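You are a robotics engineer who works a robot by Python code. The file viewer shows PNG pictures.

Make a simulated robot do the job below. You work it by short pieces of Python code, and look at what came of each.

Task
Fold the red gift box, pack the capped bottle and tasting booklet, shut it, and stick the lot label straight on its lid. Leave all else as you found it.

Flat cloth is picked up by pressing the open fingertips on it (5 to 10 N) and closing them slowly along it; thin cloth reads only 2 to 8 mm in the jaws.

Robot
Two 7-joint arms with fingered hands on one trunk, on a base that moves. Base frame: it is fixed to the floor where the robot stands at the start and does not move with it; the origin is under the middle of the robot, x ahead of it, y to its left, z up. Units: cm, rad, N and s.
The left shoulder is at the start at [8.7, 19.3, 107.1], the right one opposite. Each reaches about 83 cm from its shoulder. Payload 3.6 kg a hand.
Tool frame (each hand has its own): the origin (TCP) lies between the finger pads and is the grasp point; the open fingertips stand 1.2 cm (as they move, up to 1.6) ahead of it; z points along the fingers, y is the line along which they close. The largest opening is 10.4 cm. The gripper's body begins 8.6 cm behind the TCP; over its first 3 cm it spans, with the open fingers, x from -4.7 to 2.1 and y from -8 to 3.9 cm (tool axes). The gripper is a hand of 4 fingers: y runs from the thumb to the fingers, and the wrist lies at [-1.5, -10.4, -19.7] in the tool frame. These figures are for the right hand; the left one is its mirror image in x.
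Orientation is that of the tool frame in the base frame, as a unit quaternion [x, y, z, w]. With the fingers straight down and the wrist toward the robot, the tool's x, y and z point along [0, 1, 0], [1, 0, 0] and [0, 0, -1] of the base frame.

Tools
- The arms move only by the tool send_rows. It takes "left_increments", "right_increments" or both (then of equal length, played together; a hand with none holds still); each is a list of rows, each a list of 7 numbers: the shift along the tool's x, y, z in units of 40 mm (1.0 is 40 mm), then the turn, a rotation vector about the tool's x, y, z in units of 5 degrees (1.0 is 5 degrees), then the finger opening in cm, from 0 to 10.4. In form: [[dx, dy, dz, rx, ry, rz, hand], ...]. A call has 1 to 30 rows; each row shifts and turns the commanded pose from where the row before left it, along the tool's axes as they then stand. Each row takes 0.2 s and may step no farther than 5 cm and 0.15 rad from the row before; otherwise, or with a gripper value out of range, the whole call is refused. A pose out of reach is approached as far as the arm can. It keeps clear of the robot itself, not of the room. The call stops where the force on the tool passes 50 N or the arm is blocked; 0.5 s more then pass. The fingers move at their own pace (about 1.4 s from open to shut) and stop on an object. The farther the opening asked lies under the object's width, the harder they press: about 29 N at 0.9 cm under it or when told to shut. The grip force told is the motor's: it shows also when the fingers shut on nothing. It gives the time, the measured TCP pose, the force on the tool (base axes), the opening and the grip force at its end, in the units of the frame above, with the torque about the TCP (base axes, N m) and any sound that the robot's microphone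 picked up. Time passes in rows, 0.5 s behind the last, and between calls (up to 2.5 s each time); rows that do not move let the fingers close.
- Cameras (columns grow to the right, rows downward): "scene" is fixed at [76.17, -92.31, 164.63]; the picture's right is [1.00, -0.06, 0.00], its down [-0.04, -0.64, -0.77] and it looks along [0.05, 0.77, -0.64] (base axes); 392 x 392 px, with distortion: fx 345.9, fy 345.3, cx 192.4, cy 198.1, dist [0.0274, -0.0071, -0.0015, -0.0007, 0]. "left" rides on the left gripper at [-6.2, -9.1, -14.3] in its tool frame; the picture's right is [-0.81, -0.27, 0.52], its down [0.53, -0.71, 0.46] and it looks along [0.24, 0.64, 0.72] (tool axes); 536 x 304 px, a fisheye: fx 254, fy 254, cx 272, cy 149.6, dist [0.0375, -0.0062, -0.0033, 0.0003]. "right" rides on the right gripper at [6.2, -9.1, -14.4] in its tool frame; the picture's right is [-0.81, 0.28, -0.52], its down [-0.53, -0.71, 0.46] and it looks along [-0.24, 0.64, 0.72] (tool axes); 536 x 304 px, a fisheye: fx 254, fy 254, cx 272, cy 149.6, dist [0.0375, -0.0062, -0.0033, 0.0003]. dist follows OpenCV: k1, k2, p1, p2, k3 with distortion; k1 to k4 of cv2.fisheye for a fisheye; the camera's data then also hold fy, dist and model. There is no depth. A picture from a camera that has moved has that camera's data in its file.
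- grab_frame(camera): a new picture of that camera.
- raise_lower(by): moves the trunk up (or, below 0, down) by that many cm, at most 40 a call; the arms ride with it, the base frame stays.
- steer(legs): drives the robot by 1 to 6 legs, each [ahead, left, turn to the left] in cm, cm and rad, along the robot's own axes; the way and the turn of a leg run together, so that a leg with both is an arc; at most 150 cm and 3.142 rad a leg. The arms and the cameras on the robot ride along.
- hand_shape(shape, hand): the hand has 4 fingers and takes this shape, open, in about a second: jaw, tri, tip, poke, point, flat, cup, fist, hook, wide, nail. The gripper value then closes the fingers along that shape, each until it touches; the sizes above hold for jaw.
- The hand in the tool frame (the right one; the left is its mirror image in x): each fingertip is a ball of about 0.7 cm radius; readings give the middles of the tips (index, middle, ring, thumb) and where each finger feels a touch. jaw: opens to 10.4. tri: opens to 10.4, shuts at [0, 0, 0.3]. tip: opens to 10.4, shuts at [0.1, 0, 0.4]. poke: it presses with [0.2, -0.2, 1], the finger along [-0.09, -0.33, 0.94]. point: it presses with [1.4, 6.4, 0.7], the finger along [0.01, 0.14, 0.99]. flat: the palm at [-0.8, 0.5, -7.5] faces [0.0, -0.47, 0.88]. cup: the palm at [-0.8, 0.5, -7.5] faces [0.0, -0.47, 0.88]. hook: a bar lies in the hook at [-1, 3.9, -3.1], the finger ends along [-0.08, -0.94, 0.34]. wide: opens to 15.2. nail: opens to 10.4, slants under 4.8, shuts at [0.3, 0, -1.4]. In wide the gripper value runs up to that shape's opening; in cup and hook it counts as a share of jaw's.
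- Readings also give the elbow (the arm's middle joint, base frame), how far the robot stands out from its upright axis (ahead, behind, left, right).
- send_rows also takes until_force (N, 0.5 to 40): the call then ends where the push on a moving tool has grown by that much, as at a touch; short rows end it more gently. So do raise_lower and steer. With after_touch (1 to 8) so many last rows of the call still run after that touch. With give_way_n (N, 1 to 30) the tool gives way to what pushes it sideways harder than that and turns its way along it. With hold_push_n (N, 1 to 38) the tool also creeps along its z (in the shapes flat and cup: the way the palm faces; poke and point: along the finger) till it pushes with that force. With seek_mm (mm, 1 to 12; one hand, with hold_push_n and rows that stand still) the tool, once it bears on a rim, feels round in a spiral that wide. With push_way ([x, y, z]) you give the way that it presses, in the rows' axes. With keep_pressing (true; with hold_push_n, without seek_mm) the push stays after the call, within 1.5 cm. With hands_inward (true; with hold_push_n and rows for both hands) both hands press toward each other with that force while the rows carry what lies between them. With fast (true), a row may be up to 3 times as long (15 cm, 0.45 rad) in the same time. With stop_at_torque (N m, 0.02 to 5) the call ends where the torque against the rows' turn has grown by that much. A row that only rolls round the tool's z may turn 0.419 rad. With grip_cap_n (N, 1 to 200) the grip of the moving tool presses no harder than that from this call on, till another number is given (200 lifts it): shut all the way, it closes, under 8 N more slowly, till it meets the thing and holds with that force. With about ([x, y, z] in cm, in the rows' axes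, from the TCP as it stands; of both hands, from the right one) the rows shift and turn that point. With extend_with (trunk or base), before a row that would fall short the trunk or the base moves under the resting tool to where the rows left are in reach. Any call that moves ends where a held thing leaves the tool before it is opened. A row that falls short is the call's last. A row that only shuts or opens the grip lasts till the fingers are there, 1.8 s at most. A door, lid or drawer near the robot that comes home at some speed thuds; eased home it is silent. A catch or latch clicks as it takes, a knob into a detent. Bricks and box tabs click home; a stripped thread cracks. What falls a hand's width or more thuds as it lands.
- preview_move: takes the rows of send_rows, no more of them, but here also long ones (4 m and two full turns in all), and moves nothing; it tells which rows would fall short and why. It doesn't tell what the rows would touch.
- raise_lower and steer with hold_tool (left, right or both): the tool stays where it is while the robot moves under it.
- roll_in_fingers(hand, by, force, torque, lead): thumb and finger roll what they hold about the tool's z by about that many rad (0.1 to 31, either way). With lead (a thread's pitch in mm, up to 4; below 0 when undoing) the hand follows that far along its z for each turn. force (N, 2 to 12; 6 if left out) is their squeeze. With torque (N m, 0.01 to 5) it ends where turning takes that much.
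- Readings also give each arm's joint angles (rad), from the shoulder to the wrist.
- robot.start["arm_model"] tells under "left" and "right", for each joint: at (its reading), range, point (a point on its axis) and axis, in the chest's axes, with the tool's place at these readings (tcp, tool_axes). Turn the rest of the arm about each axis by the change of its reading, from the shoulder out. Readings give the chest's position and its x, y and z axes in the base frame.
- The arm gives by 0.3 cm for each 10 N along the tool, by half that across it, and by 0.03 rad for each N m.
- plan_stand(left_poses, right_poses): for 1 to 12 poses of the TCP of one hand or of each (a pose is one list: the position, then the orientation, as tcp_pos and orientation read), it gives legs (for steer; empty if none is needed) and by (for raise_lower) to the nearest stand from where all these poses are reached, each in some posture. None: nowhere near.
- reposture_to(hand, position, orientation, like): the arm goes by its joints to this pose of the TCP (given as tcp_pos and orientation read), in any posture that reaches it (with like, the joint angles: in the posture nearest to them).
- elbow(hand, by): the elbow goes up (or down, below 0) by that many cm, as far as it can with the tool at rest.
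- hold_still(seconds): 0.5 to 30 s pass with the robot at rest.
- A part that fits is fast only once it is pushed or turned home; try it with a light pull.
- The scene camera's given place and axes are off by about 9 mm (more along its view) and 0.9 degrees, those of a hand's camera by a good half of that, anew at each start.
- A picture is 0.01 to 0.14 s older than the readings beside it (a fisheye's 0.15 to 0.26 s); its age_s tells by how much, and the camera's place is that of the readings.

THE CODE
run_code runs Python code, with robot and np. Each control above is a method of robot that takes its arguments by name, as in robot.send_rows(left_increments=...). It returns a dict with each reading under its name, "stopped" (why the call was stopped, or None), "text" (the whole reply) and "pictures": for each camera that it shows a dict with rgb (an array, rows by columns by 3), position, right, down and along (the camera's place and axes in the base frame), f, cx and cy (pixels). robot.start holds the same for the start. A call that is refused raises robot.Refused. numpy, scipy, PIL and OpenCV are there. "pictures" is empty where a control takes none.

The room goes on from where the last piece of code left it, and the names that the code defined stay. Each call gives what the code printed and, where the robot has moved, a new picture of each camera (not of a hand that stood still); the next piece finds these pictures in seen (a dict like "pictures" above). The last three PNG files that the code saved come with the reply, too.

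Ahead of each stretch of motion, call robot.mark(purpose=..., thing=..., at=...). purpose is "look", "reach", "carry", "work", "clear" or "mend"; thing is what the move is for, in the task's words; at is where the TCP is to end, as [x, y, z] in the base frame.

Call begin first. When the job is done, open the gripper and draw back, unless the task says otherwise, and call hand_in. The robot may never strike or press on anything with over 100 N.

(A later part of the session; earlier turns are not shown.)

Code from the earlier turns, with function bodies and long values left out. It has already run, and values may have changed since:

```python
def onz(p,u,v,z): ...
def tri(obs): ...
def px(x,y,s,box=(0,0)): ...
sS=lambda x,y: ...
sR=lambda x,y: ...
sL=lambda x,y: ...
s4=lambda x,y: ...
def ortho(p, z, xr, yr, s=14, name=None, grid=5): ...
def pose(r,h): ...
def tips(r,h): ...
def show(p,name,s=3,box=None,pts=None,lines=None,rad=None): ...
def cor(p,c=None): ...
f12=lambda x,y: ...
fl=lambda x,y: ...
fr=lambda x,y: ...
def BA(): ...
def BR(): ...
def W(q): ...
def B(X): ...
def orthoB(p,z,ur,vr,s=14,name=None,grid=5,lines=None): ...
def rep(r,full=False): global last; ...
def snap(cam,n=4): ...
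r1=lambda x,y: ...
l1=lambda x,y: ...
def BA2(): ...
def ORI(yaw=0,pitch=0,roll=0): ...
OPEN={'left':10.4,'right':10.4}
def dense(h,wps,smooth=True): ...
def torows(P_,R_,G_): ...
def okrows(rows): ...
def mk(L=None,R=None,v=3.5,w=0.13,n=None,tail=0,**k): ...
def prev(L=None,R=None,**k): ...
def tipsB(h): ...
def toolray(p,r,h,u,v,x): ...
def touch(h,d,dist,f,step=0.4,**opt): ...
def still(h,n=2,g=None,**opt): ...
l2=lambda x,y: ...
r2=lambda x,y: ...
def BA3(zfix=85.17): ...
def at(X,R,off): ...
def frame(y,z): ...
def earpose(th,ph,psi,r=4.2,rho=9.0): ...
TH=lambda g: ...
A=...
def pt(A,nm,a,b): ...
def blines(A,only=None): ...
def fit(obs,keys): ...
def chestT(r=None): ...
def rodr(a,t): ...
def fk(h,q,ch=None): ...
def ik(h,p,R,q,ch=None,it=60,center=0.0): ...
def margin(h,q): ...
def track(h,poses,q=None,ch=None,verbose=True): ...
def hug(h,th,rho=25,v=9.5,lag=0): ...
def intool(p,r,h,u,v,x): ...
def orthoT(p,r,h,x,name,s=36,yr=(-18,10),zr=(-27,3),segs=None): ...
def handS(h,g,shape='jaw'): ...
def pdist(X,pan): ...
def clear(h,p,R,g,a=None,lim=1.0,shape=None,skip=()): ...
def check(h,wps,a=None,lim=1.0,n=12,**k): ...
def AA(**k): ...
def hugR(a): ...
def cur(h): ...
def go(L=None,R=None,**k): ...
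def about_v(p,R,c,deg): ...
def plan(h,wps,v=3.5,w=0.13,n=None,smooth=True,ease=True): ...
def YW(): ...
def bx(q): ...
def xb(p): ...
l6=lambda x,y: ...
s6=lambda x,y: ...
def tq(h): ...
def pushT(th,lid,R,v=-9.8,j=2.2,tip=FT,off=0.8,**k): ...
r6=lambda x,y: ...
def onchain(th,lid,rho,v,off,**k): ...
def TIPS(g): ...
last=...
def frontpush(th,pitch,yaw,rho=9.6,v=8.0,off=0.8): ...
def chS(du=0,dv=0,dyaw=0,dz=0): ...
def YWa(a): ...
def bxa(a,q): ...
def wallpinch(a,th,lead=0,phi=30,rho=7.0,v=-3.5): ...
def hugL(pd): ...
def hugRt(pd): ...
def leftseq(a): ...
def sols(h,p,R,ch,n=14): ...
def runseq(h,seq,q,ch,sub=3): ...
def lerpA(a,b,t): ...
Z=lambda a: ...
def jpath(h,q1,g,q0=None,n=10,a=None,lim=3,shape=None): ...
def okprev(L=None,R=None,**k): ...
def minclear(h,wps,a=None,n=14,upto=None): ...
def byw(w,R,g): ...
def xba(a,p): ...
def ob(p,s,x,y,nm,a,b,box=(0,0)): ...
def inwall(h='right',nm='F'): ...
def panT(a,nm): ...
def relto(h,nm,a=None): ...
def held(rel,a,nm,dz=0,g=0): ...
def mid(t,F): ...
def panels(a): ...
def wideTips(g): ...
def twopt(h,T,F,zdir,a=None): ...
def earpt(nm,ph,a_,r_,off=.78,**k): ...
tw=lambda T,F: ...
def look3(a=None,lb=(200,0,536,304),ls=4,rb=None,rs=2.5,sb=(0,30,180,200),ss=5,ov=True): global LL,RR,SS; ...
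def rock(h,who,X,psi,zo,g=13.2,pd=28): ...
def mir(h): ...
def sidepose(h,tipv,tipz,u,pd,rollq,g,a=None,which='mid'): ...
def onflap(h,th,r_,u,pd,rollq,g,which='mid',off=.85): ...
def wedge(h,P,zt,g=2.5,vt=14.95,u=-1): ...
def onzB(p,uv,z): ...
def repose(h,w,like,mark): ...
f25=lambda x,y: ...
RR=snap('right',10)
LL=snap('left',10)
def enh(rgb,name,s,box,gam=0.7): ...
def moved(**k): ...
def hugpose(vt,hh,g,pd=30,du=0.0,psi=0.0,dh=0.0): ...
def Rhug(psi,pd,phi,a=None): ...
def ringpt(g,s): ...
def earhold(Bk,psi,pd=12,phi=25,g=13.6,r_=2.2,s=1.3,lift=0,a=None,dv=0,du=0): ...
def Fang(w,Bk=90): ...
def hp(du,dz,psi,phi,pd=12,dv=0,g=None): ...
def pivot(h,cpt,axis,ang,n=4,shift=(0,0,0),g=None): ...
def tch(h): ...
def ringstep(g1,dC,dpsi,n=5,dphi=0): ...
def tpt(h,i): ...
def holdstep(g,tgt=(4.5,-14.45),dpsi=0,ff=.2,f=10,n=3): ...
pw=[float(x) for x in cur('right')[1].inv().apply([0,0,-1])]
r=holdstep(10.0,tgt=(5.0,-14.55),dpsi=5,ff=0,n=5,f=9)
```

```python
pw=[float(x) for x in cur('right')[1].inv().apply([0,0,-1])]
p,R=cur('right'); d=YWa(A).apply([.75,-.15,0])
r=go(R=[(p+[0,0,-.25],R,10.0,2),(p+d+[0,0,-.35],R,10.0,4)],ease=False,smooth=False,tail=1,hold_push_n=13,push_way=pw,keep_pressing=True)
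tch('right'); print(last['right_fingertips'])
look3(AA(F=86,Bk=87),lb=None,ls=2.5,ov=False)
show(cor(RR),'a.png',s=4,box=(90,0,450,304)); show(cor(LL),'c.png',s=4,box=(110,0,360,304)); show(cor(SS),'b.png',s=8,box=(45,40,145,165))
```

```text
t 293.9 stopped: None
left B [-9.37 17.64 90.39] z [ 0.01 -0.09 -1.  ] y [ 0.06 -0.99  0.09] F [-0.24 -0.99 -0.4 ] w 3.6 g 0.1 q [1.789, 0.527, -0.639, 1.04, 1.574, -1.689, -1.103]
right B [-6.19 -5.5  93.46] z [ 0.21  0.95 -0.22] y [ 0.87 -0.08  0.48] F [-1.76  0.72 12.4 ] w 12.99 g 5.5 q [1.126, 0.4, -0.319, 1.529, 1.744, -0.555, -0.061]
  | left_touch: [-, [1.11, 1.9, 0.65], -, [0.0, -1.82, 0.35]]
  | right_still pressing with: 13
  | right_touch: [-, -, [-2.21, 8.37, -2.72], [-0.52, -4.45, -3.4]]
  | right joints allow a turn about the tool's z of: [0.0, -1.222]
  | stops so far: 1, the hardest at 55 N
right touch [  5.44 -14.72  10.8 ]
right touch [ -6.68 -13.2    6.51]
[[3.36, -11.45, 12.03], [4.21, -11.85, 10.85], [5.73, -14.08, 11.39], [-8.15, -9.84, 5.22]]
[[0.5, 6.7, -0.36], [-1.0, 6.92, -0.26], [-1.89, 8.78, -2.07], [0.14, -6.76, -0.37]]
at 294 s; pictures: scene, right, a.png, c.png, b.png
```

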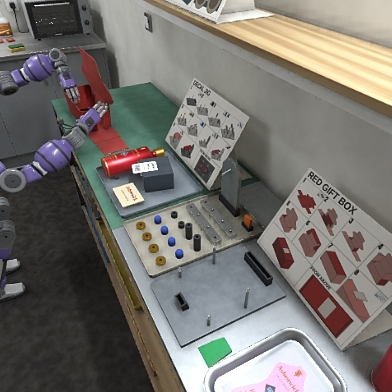

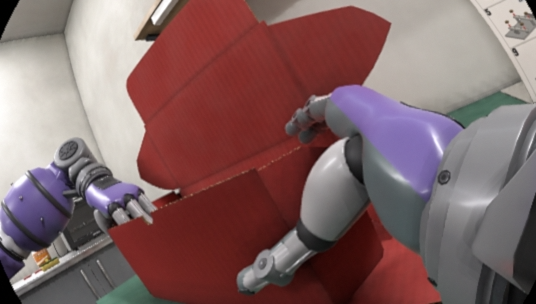

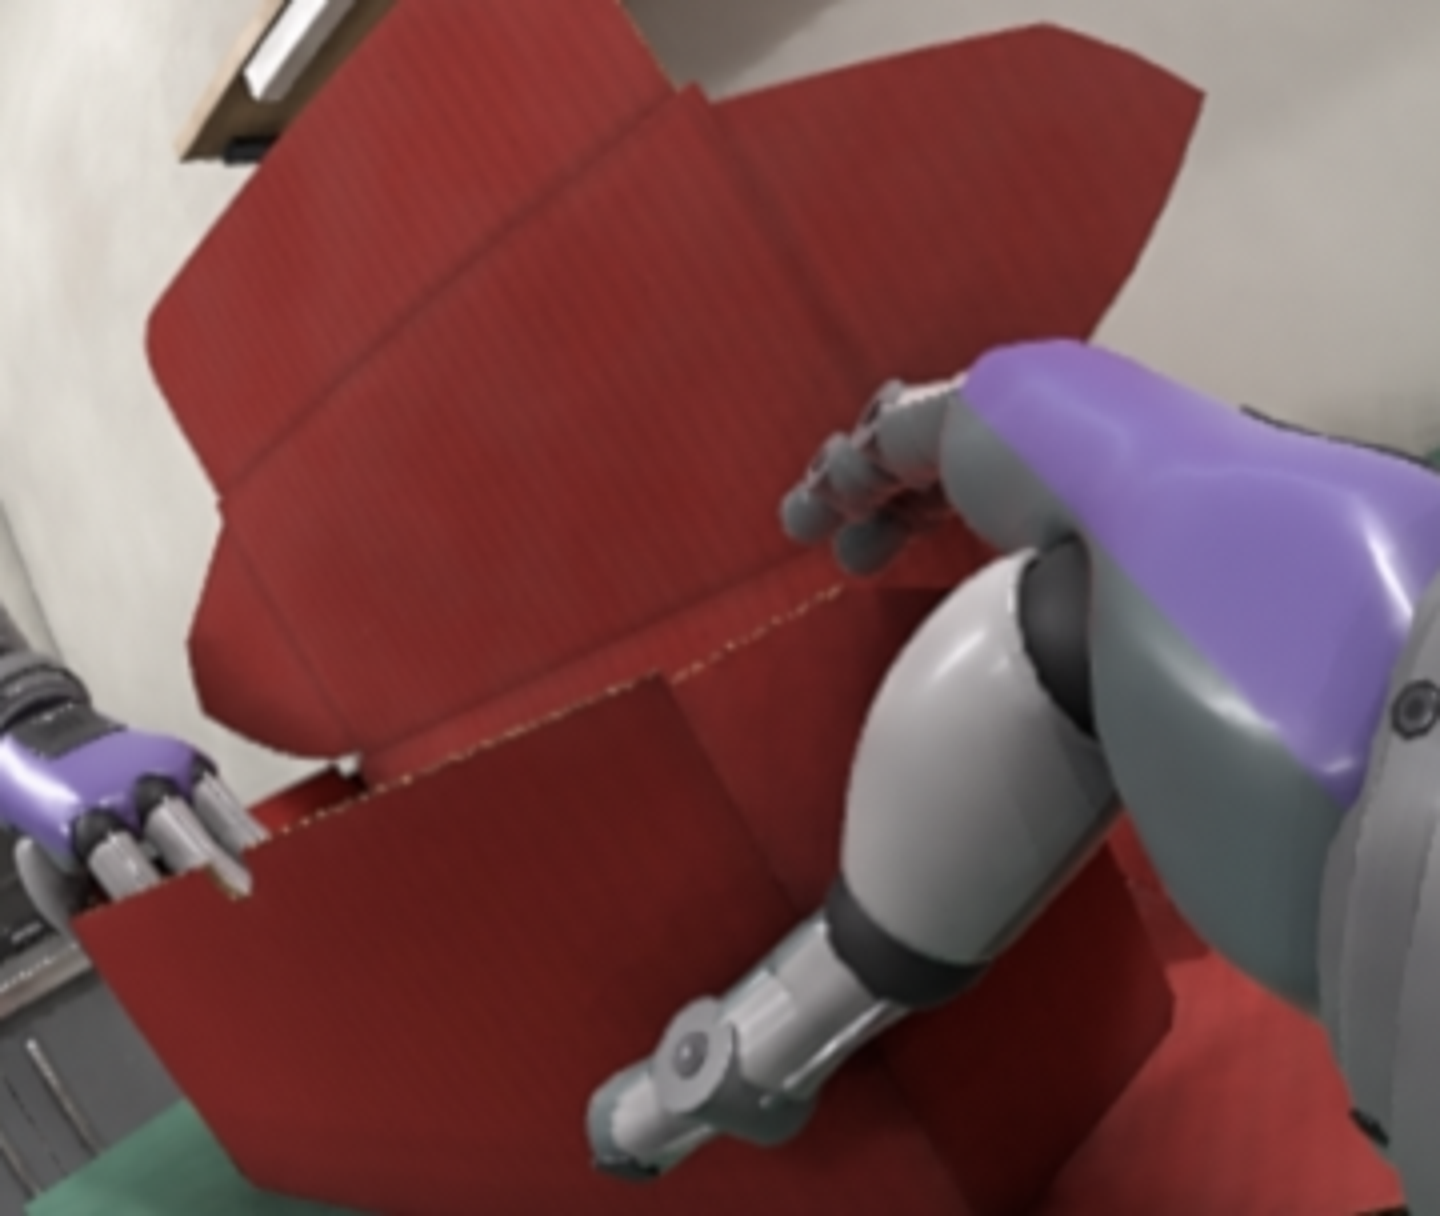

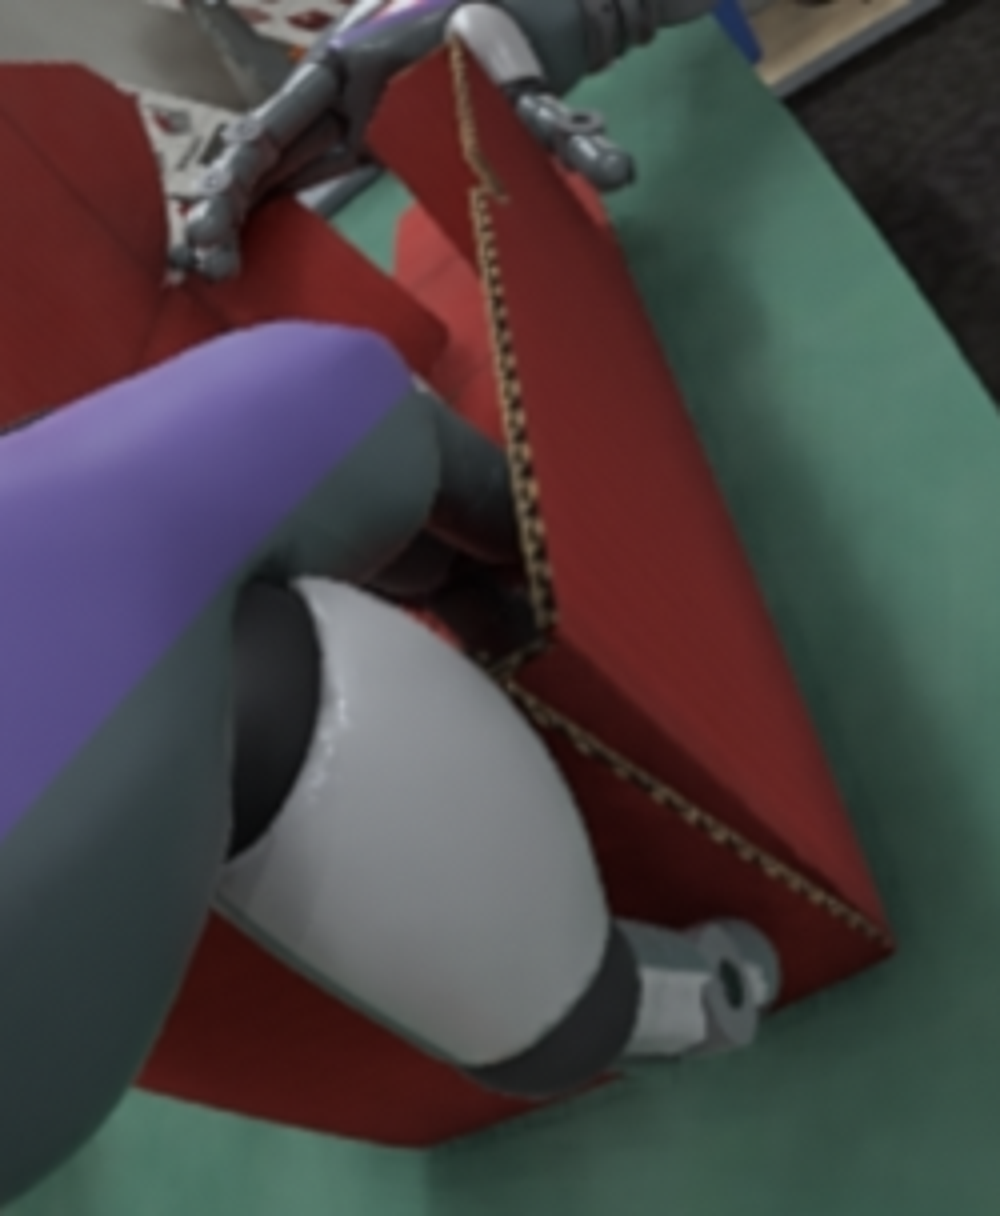

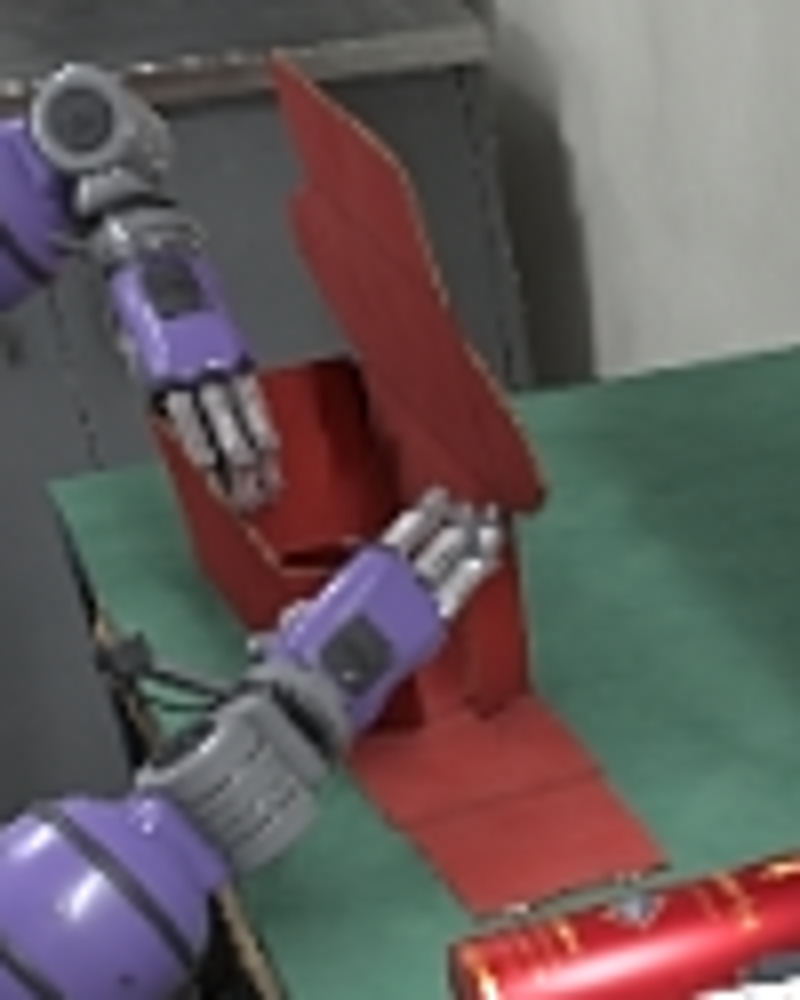

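```python
ba=(90,0);bb=(45,40);bc=(110,0)
obs=[ob(RR,4,660,672,'F',-13.8,11.35,ba),ob(RR,4,70,918,'F',13.8,11.35,ba),ob(RR,4,253,1186,'F',14.2,0,ba),
ob(RR,4,697,82,'lid',-13.18,11.9,ba),ob(RR,4,216,500,'lid',13.18,11.9,ba),ob(RR,4,1205,92,'dR',5.15,10.25,ba),ob(RR,4,358,752,'B',13.18,11.35,ba),ob(RR,4,338,763,'iL',5.95,0,ba),ob(RR,4,843,586,'FR',10.9,3.6,ba),ob(RR,4,1174,1000,'FR',.8,5.9,ba),
ob(LL,4,545,628,'F',13.8,11.35,bc),ob(LL,4,897,948,'oL',-6.3,0,bc),ob(LL,4,422,1148,'oL',6.3,0,bc),ob(LL,4,503,683,'oL',-6.3,11.45,bc),ob(LL,4,447,325,'BR',.8,5.9,bc),ob(LL,4,366,135,'FR',9.55,5.9,bc),ob(LL,4,165,285,'B',-13.18,11.35,bc),ob(LL,4,455,40,'F',-13.8,11.35,bc),
ob(SS,8,668,862,'iR',5.55,11.05,bb),ob(SS,8,472,918,'iR',-5.55,11.05,bb),ob(SS,8,530,690,'base',-14.2,6.3,bb),ob(SS,8,512,513,'B',-13.8,11.35,bb),ob(SS,8,480,716,'BR',.5,5.8,bb)]
fit(obs,['du','dv','yaw','F','Bk','FR','BR','oL','sL','lid'])
A['iL']=160-A['sL']
tch('right'); tch('left')
show(cor(LL),'l9.png',s=2.5,lines=blines(A))
```

```text
{'du': -4.39, 'dv': 5.26, 'yaw': 1.11, 'F': 86.76, 'Bk': 86.74, 'FR': 64.91, 'BR': 48.11, 'oL': 89.98, 'sL': 98.15, 'lid': 9.49} res [-0.9 -2.2  0.2 -1.8 -0.2 -1.7  0.4 -3.1 -0.2 -0.2  3.  -1.1  1.5 -0.2  1.4 -0.4  3.7 -3.6 -0.3 -2.   2.7  1.7  2.7  2.4 -0.4  1.7  2.5  0.  -0.
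 -0.5 -0.6  0.7  0.7  0.2  0.1 -2.8 -0.2  0.6 -0.   0.5  0.2  0.3 -0.5 -0.3 -0.1  0.8]
right touch [  5.73 -14.74  10.8 ]
right touch [ -6.45 -13.69   6.51]
[[3.52, -11.55, 12.03], [4.39, -11.92, 10.85], [5.99, -14.08, 11.39], [-8.04, -10.39, 5.22]]
left touch [-3.55 10.57  4.75]
left touch [-4.81 14.26  4.7 ]
[[-5.39, 9.93, 5.02], [-3.57, 10.03, 5.09], [-1.91, 10.04, 5.43], [-4.8, 15.03, 4.68]]
at 294 s; pictures: l9.png
```

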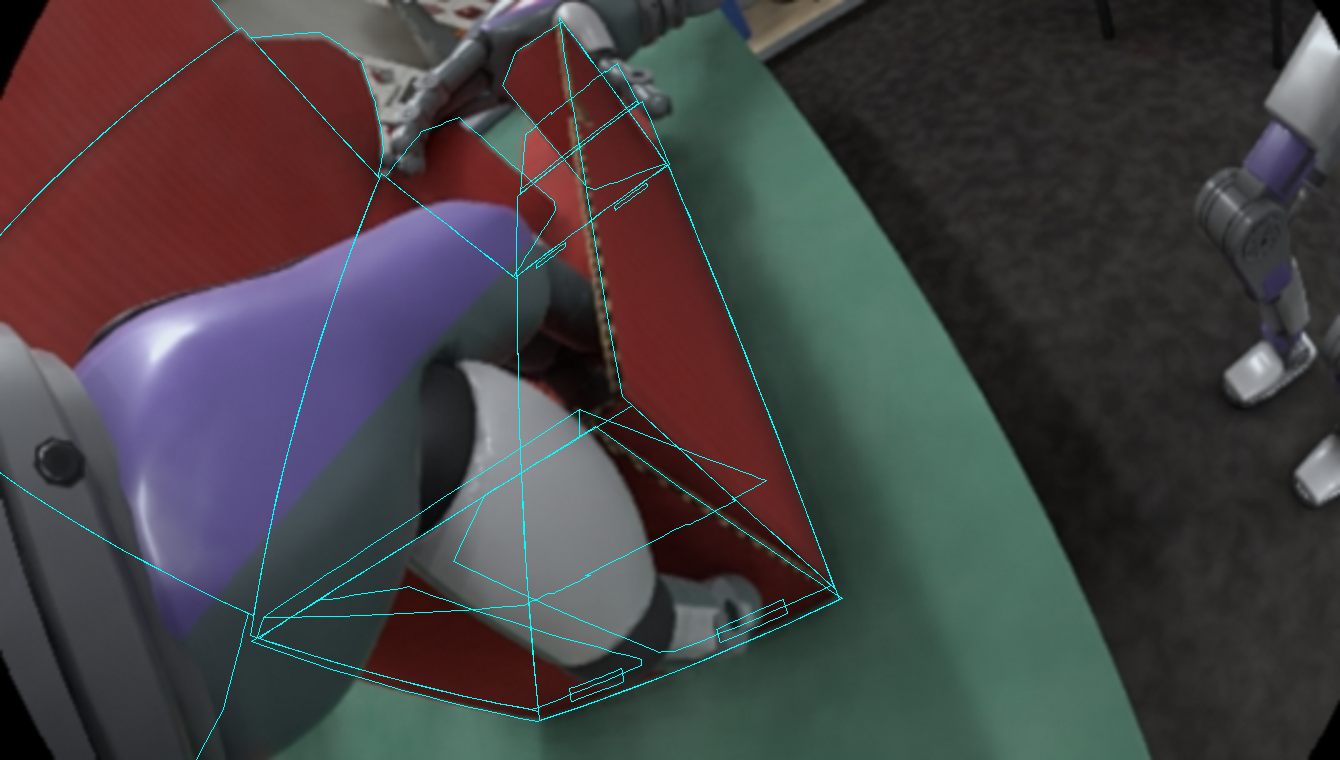

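```python
wl=[wedge('left',3,4.5,g=3.3,vt=15.7,u=-4.2),wedge('left',1,4.45,g=1.9,vt=15.5,u=-3.7),wedge('left',0,4.4,g=.3,vt=14.8,u=-3.7)]
print([xba(A,w[0]).round(2) for w in wl],xba(A,cur('left')[0]).round(2))
r=go(L=[(*wl[0],3),(*wl[1],4),(*wl[2],4)],ease=False,tail=3,mark=('work','red gift box (press the left inner wall against the ears)'))
print(last['left_fingertips']); tch('left'); tch('right')
print([l for l in last['text'].split('\n') if 'sound' in l or 'click' in l])
look3(AA(sL=80,iL=100),lb=None,ls=2.5)
```

```text
[array([-4.2 , 13.35,  4.98]), array([-3.7 , 13.84,  4.8 ]), array([-3.7 , 13.93,  4.68])] [-4.74 12.48  5.22]
t 296.7 stopped: None
left B [-8.19 19.01 89.73] z [-0. -0. -1.] y [ 0.02 -1.    0.  ] F [-1.3   1.94  0.9 ] w 1.23 g 28.4 q [1.868, 0.483, -0.696, 0.895, 1.515, -1.74, -1.204]
right B [-6.24 -5.58 93.55] z [ 0.21  0.95 -0.22] y [ 0.87 -0.08  0.48] F [-1.32 -0.7  11.4 ] w 12.73 g 5.4 q [1.124, 0.396, -0.316, 1.525, 1.747, -0.555, -0.072]
  | left_mean force: [-1.15, 1.43, 0.33]
  | left_touch: [[-0.55, 0.6, 0.15], [1.1, 0.54, 0.21], [2.63, 0.6, -0.08], [-0.15, -0.29, 0.09]]
  | right_mean force: [-0.76, -0.35, 12.81]
  | right_still pressing with: 13
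  | right_touch: [-, -, [-2.29, 8.42, -2.94], [-0.51, -4.44, -3.28]]
  | left joints allow a turn about the tool's z of: [0.349, -3.665]
  | stops so far: 1, the hardest at 55 N
[[-0.55, 0.97, 0.17], [1.07, 1.12, 0.12], [2.69, 1.15, -0.12], [-0.04, -0.78, 0.04]]
left touch [-4.08 13.23  4.41]
left touch [-2.43 13.29  4.35]
left touch [-0.9  13.23  4.63]
left touch [-3.68 14.12  4.47]
[[-4.08, 12.86, 4.39], [-2.46, 12.71, 4.44], [-0.84, 12.68, 4.68], [-3.57, 14.61, 4.52]]
right touch [  5.71 -15.05  10.89]
right touch [ -6.46 -13.65   6.59]
[[3.26, -11.47, 12.01], [4.27, -11.92, 10.88], [5.86, -14.31, 11.55], [-7.74, -10.43, 5.26]]
[]
at 297 s; pictures: scene, left, r9.png, l9.png, s9.png
```

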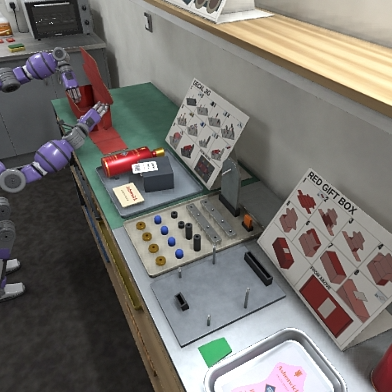

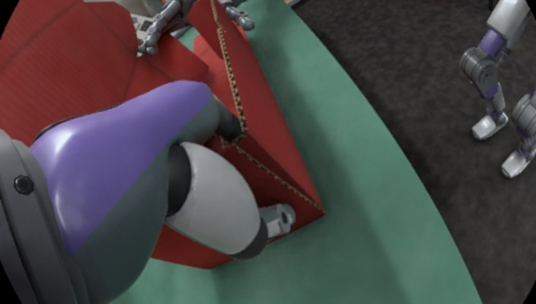

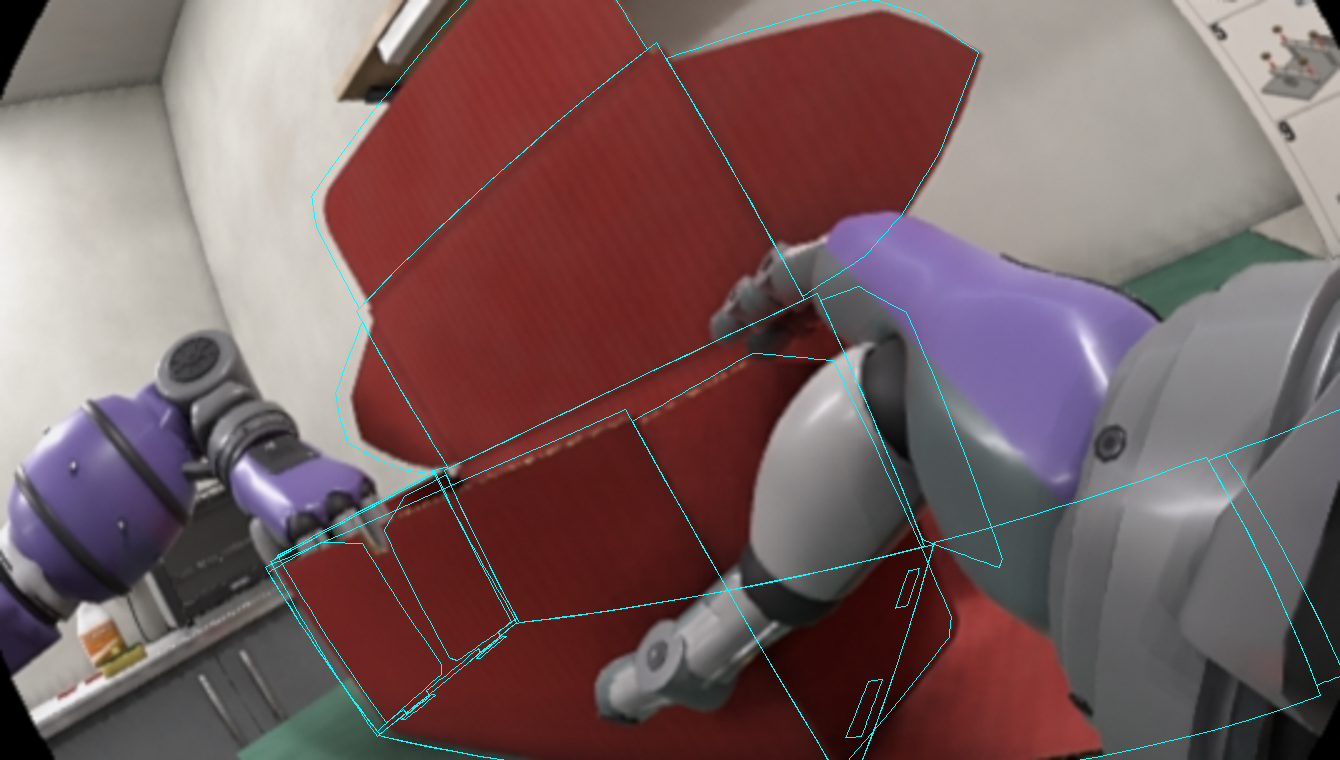

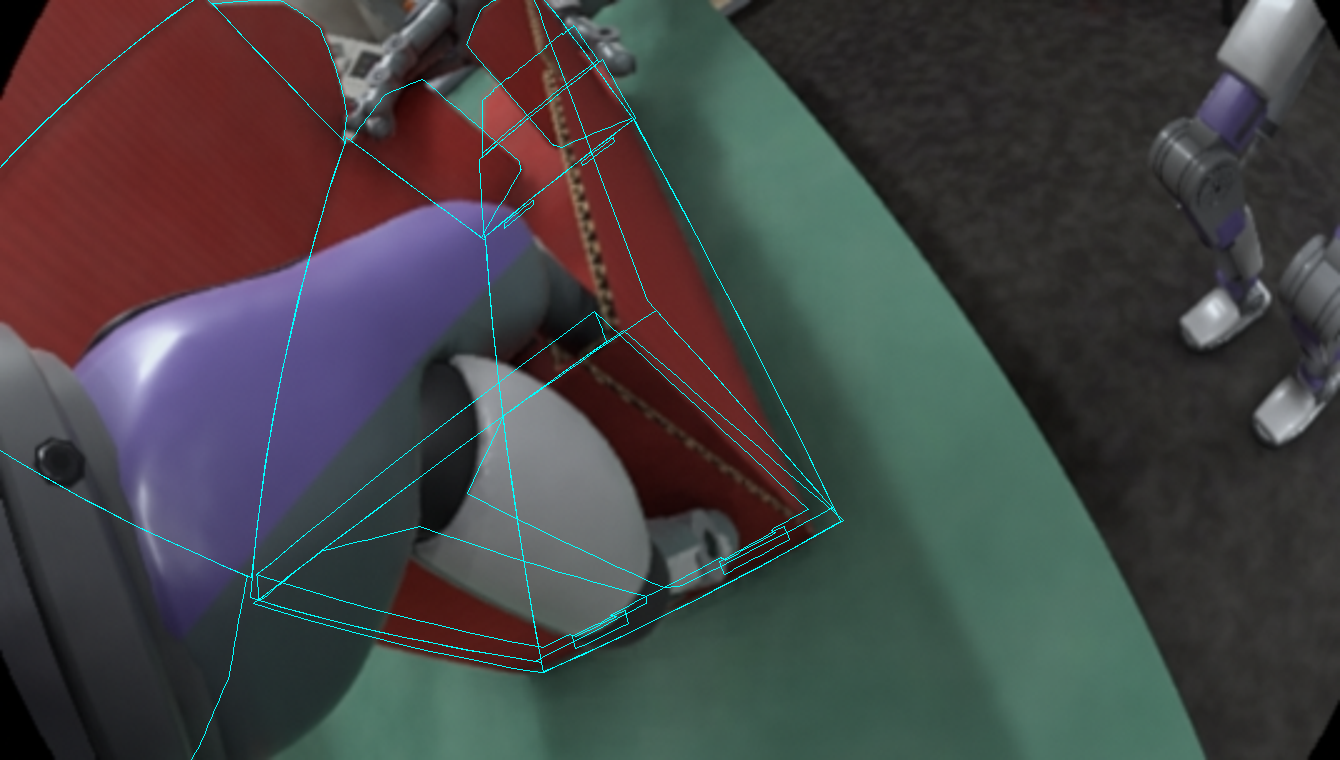

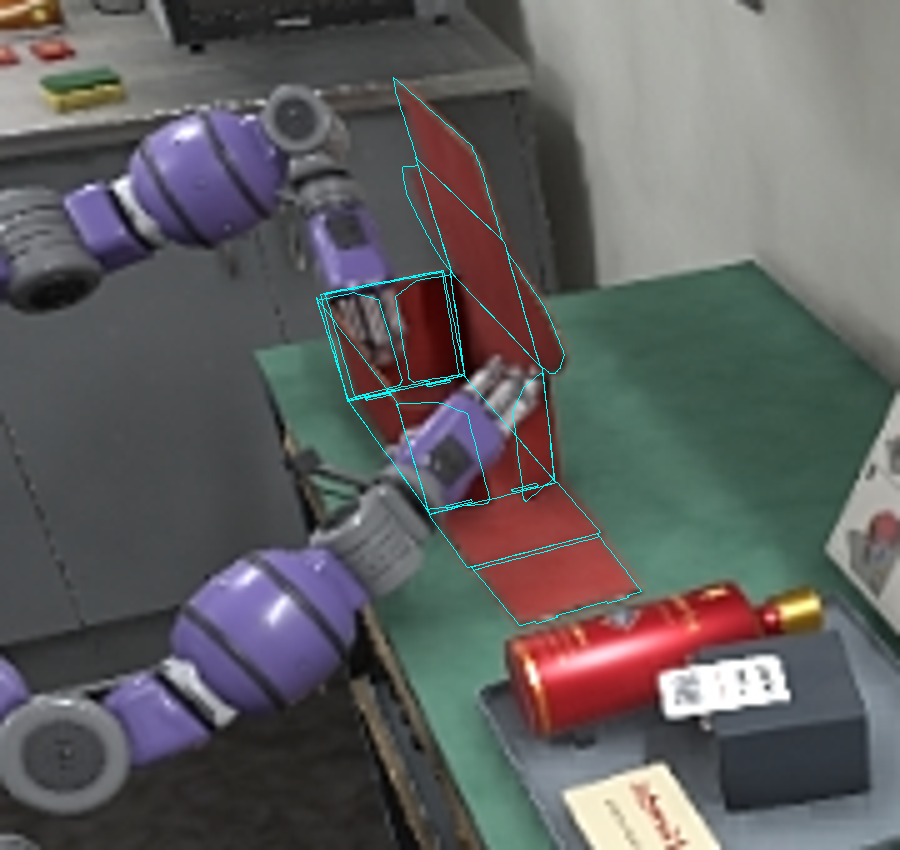

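```python
print(last['text']); print(last.keys())
```

```text
time_s: 296.7
left_tcp_pos: [25.3, 83.06, 89.73]
left_orientation: [0.974, 0.227, -0.001, 0.001]
left_force: [-2.0, 1.2, 0.9]
left_mean force: [-1.15, 1.43, 0.33]
left_torque: [-0.01, 0.0, -0.04]
left_width: 1.23
left_grasp_force: 28.4
left_shape: wide
left_fingertips: [[-0.55, 0.97, 0.17], [1.07, 1.12, 0.12], [2.69, 1.15, -0.12], [-0.04, -0.78, 0.04]]
left_touch: [[-0.55, 0.6, 0.15], [1.1, 0.54, 0.21], [2.63, 0.6, -0.08], [-0.15, -0.29, 0.09]]
left_joint angles: [1.868, 0.483, -0.696, 0.895, 1.515, -1.74, -1.204]
left_elbow: [-3.99, 83.62, 101.47]
right_tcp_pos: [37.5, 61.62, 93.55]
right_orientation: [0.314, 0.714, 0.503, -0.372]
right_force: [-0.9, -1.2, 11.4]
right_mean force: [-0.76, -0.35, 12.81]
right_still pressing with: 13
right_torque: [-0.07, -1.06, -0.01]
right_width: 12.73
right_grasp_force: 5.4
right_shape: wide
right_fingertips: [[0.54, 6.45, -0.22], [-0.99, 6.82, -0.17], [-1.84, 8.76, -2.22], [-0.04, -6.49, -0.27]]
right_touch: [-, -, [-2.29, 8.42, -2.94], [-0.51, -4.44, -3.28]]
right_joint angles: [1.124, 0.396, -0.316, 1.525, 1.747, -0.555, -0.072]
right_elbow: [12.28, 22.35, 84.15]
left joints allow a turn about the tool's z of: [0.349, -3.665]
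trunk travel left (down, up): [-30.5, 23.1]
robot x, y, heading: [-23.98, 39.51, 0.433]
stands out: [74.4, 28.4, 40.8, 37.4]
chest position: [-17.65, 42.21, 108.6]
chest axes: [[0.7545, 0.3449, -0.5583], [-0.4159, 0.9094, -0.0003], [0.5076, 0.2324, 0.8296]]
stops so far: 1, the hardest at 55 N
dict_keys(['stopped', 'text', 'time_s', 'left_tcp_pos', 'left_orientation', 'left_force', 'left_mean force', 'left_torque', 'left_width', 'left_grasp_force', 'left_shape', 'left_fingertips', 'left_touch', 'left_joint angles', 'left_elbow', 'right_tcp_pos', 'right_orientation', 'right_force', 'right_mean force', 'right_still pressing with', 'right_torque', 'right_width', 'right_grasp_force', 'right_shape', 'right_fingertips', 'right_touch', 'right_joint angles', 'right_elbow', "left joints allow a turn about the tool's z of", 'trunk travel left (down, up)', 'robot x, y, heading', 'stands out', 'chest position', 'chest axes', 'stops so far', 'pictures'])
at 297 s; pictures: none, as the robot has not moved
```

```python
def snd(r=None):
    r=r or last; return [l for l in r['text'].split('\n') if any(k in l.lower() for k in('sound','click','heard','thud','microphone'))]
robot.mark(purpose='work',thing='red gift box (press the left double wall down till the tabs click)',at=[round(float(x),1) for x in W(cur('left')[0]+[0,0,-.9])])
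r=rep(robot.send_rows(left_increments=[[0,0,.04,0,0,0,.3]]*3+[[0,0,0,0,0,0,.3]]*6,hold_push_n=24,grip_cap_n=9))
print(snd()); tch('left'); tch('right')
look3(AA(sL=90,iL=90),lb=None,ls=2.5)
```

```text
t 298.8 stopped: None
left B [-8.25 19.   88.29] z [ 0.01 -0.   -1.  ] y [ 0.02 -1.    0.  ] F [ 1.34  1.69 24.  ] w 1.2 g 8.6 q [1.833, 0.487, -0.693, 0.911, 1.503, -1.709, -1.22]
right B [-6.3  -5.49 93.3 ] z [ 0.21  0.95 -0.22] y [ 0.87 -0.08  0.49] F [ 0.73 -0.56 12.4 ] w 12.73 g 5.1 q [1.122, 0.393, -0.314, 1.522, 1.749, -0.557, -0.079]
  | left_mean force: [0.06, 1.62, 17.93]
  | left_touch: [[-0.62, 0.46, 0.3], [1.08, 0.45, 0.29], -, [0.06, -0.51, 0.23]]
  | right_mean force: [-0.45, -0.83, 12.13]
  | right_still pressing with: 13
  | right_touch: [-, -, [-2.29, 8.45, -3.01], [-0.55, -4.42, -3.28]]
  | left joints allow a turn about the tool's z of: [0.349, -3.665]
  | heard: click, click
  | stops so far: 1, the hardest at 55 N
['heard: click, click']
left touch [-4.21 13.36  2.82]
left touch [-2.51 13.37  2.83]
left touch [-3.53 14.33  2.89]
[[-4.18, 12.81, 2.84], [-2.58, 12.68, 2.81], [-0.86, 12.65, 3.11], [-3.55, 14.84, 2.94]]
right touch [  5.66 -15.04  10.66]
right touch [ -6.49 -13.57   6.32]
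[[3.19, -11.37, 11.78], [4.2, -11.82, 10.66], [5.96, -14.23, 11.31], [-7.79, -10.36, 4.99]]
at 299 s; pictures: scene, left, r9.png, l9.png, s9.png
```

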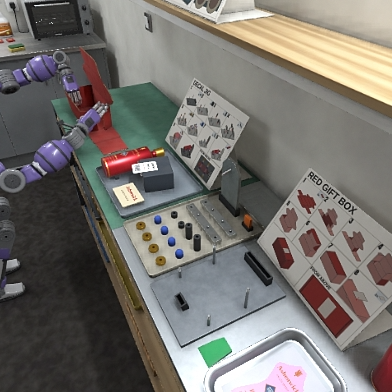

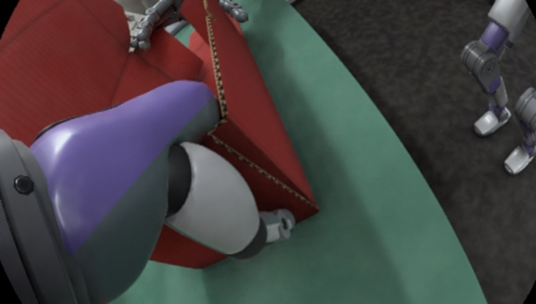

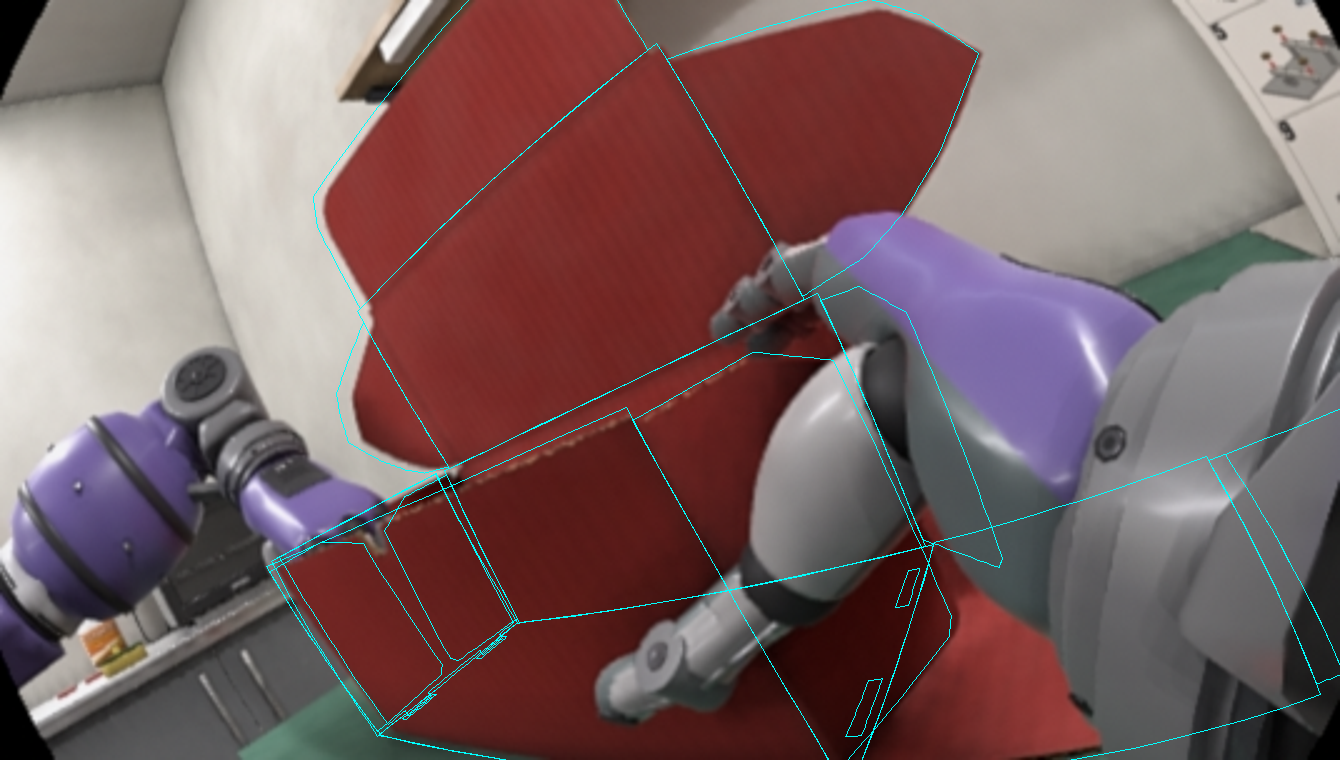

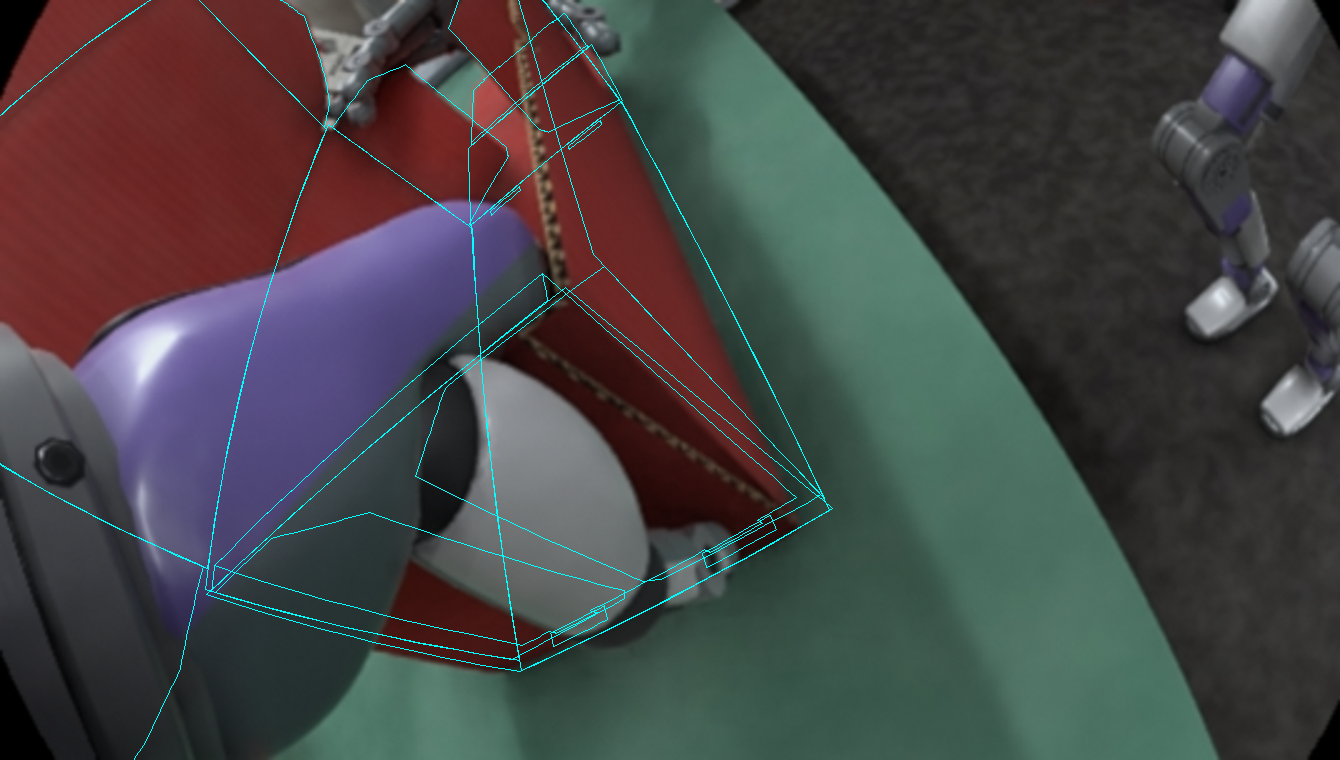

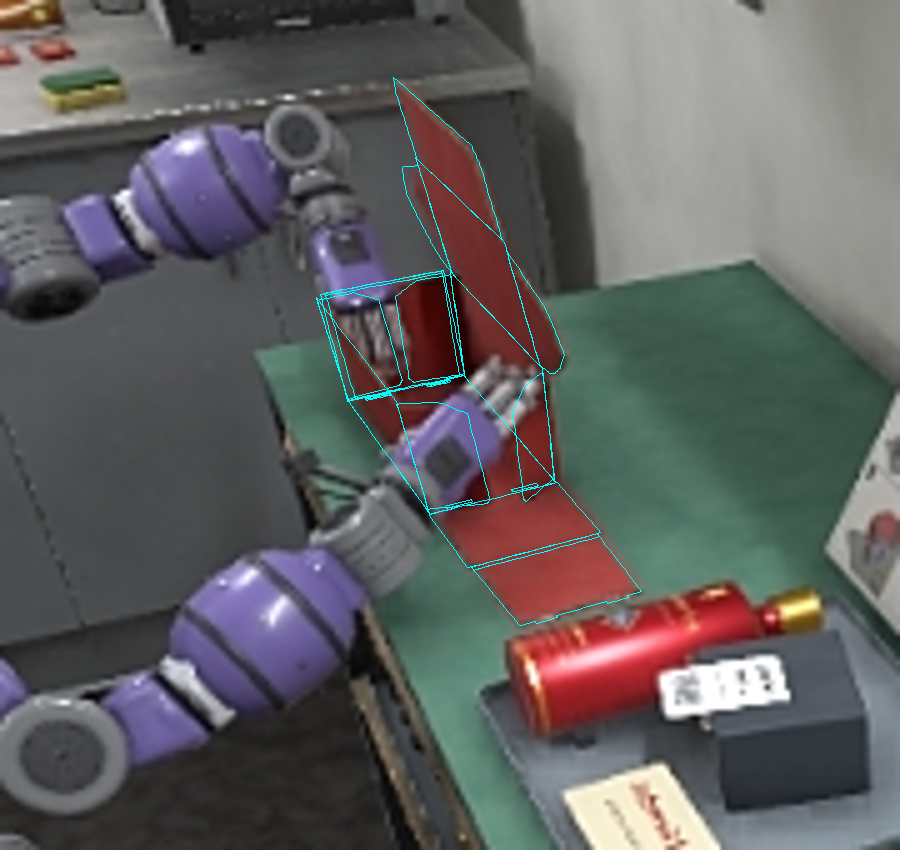

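```python
A.update(du=-4.05,dv=5.35,yaw=0.3,sL=90,iL=90,oL=90,BR=55)
def earpush(vt,g=3.4,z=7.5,pd=18,du=0): return rock('right','F',(du+(g+1.44)/2,vt,z+.3),0,z-.3,g,pd)
p,R=cur('right'); V_=YWa(A).apply([0,1,0]); U_=YWa(A).apply([1,0,0])
w1=(p+[0,0,1.3]-1.6*V_-.6*U_,Rhug(12,12,27),13.4)
w2=(p+[0,0,1.0]-6.3*V_-.3*U_,Rhug(6,14,20),11.5)
w3=earpush(-19.0)
wp=[w1,w2,w3]
check('right',wp,A,.7,n=12); print(okprev(R=wp))
```

```text
0 [-6.3  -5.49 93.3 ] err 0.0 mar 0.78 {'F:thumb': -0.4, 'F:thumbtip': -0.1, 'FR:thumb': -0.4, 'BR:ring': -0.2, 'BR:middle': -0.1, 'BR:middletip': -0.1, 'BR:ringtip': 0.2}
1 [-6.64 -5.71 93.99] err 0.0 mar 0.79 {'F:thumb': 0.2, 'F:thumbtip': 0.6, 'FR:thumb': 0.2, 'BR:ring': -0.3, 'BR:ringtip': -0.1, 'BR:middletip': 0.4, 'BR:middle': 0.5}
2 [-6.83 -6.28 94.44] err 0.0 mar 0.79 {'BR:ringtip': -0.8, 'BR:ring': -0.8, 'BR:middletip': 0.6}
3 [-6.89 -7.11 94.6 ] err 0.0 mar 0.79 {'BR:ringtip': -0.7, 'BR:ring': 0.4, 'BR:middletip': 0.4}
4 [-6.77 -9.72 94.48] err 0.0 mar 0.83 {'BR:middletip': -0.7, 'BR:ringtip': 0.4}
5 [ -6.54 -11.87  94.28] err 0.0 mar 0.85 {'BR:middletip': 0.6, 'BR:indextip': 0.7}
6 [ -6.3  -12.49  94.08] err 0.0 mar 0.86 {'BR:indextip': 0.4}
7 [ -6.02 -13.    93.87] err 0.0 mar 0.86 {'BR:indextip': 0.5}
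8 [ -5.69 -13.41  93.63] err 0.0 mar 0.87 {'BR:indextip': 0.7}
9 [ -5.33 -13.72  93.38] err 0.0 mar 0.87 {}
10 [ -4.92 -13.95  93.11] err 0.0 mar 0.88 {}
11 [ -4.47 -14.08  92.81] err 0.0 mar 0.88 {}
12 [ -3.97 -14.12  92.49] err 0.0 mar 0.88 {}
(True, 10, 'every row is in reach')
at 299 s; pictures: scene
```

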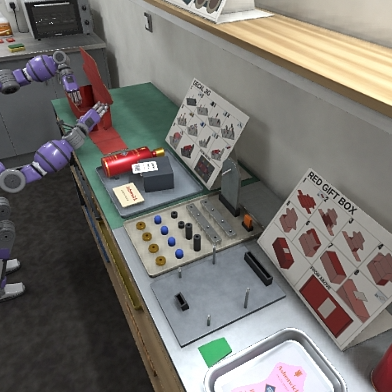

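```python
w1=(p+[0,0,2.7]-.7*V_-.8*U_,Rhug(13,12,27),13.4)
w2=(p+[0,0,2.9]-6.0*V_-.3*U_,Rhug(6,14,22),12.0)
w3=earpush(-19.2)
wp=[w1,w2,w3]
check('right',wp,A,.6,n=12)
r=go(R=[(*w1,3),w2,w3],v=2.5,mark=('clear','red gift box (let go of the long walls)','R'))
print(snd()); look3(AA(BR=65),lb=None,ls=2.5)
```

```text
0 [-6.3  -5.49 93.3 ] err 0.0 mar 0.78 {'F:thumb': -0.4, 'F:thumbtip': -0.1, 'FR:thumb': -0.4, 'BR:ring': -0.2, 'BR:middle': -0.1, 'BR:middletip': -0.1, 'BR:ringtip': 0.2}
1 [-6.78 -5.59 94.64] err 0.0 mar 0.80 {'F:thumb': 0.3, 'FR:thumb': 0.3, 'BR:ring': -0.1, 'BR:ringtip': 0.1}
2 [-7.03 -5.85 95.62] err 0.0 mar 0.82 {'BR:ringtip': 0.2, 'BR:ring': 0.3}
3 [-7.09 -6.37 96.03] err 0.0 mar 0.82 {'BR:ringtip': 0.1}
4 [-6.85 -9.35 96.16] err 0.0 mar 0.85 {'BR:ringtip': 0.2}
5 [ -6.52 -11.61  96.2 ] err 0.0 mar 0.87 {}
6 [ -6.22 -12.33  96.1 ] err 0.0 mar 0.87 {}
7 [ -5.9  -12.94  95.85] err 0.0 mar 0.88 {}
8 [ -5.55 -13.44  95.45] err 0.0 mar 0.89 {}
9 [ -5.19 -13.83  94.91] err 0.0 mar 0.89 {}
10 [ -4.81 -14.1   94.24] err 0.0 mar 0.89 {}
11 [ -4.4  -14.26  93.43] err 0.0 mar 0.89 {}
12 [ -3.97 -14.32  92.49] err 0.0 mar 0.89 {}
t 299.8 stopped: stopped in row 3 (right hand): the held thing left the tool; the commanded pose is now the measured one
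left B [-8.22 19.03 88.38] z [ 0.01  0.   -1.  ] y [ 0.02 -1.   -0.  ] F [-0.74  1.01  3.7 ] w 1.11 g 8.8 q [1.833, 0.49, -0.689, 0.925, 1.499, -1.71, -1.213]
right B [-6.56 -5.81 94.49] z [ 0.21  0.95 -0.22] y [ 0.87 -0.08  0.49] F [-0.38 -0.81 11.4 ] w 12.74 g 0.1 q [1.129, 0.422, -0.326, 1.566, 1.716, -0.538, -0.01]
  | left_touch: [[-0.57, 0.42, 0.24], [1.09, 0.52, 0.22], [2.69, 0.48, 0.02], [0.05, -0.59, 0.18]]
  | right_touch: [-, -, [-2.59, 7.11, -1.7], -]
  | right joints allow a turn about the tool's z of: [0.0, -1.396]
  | stops so far: 1, the hardest at 55 N
  | stopped in row 3 (right hand): the held thing left the tool; the commanded pose is now the measured one
[]
at 300 s; pictures: scene, right, r9.png, l9.png, s9.png
```

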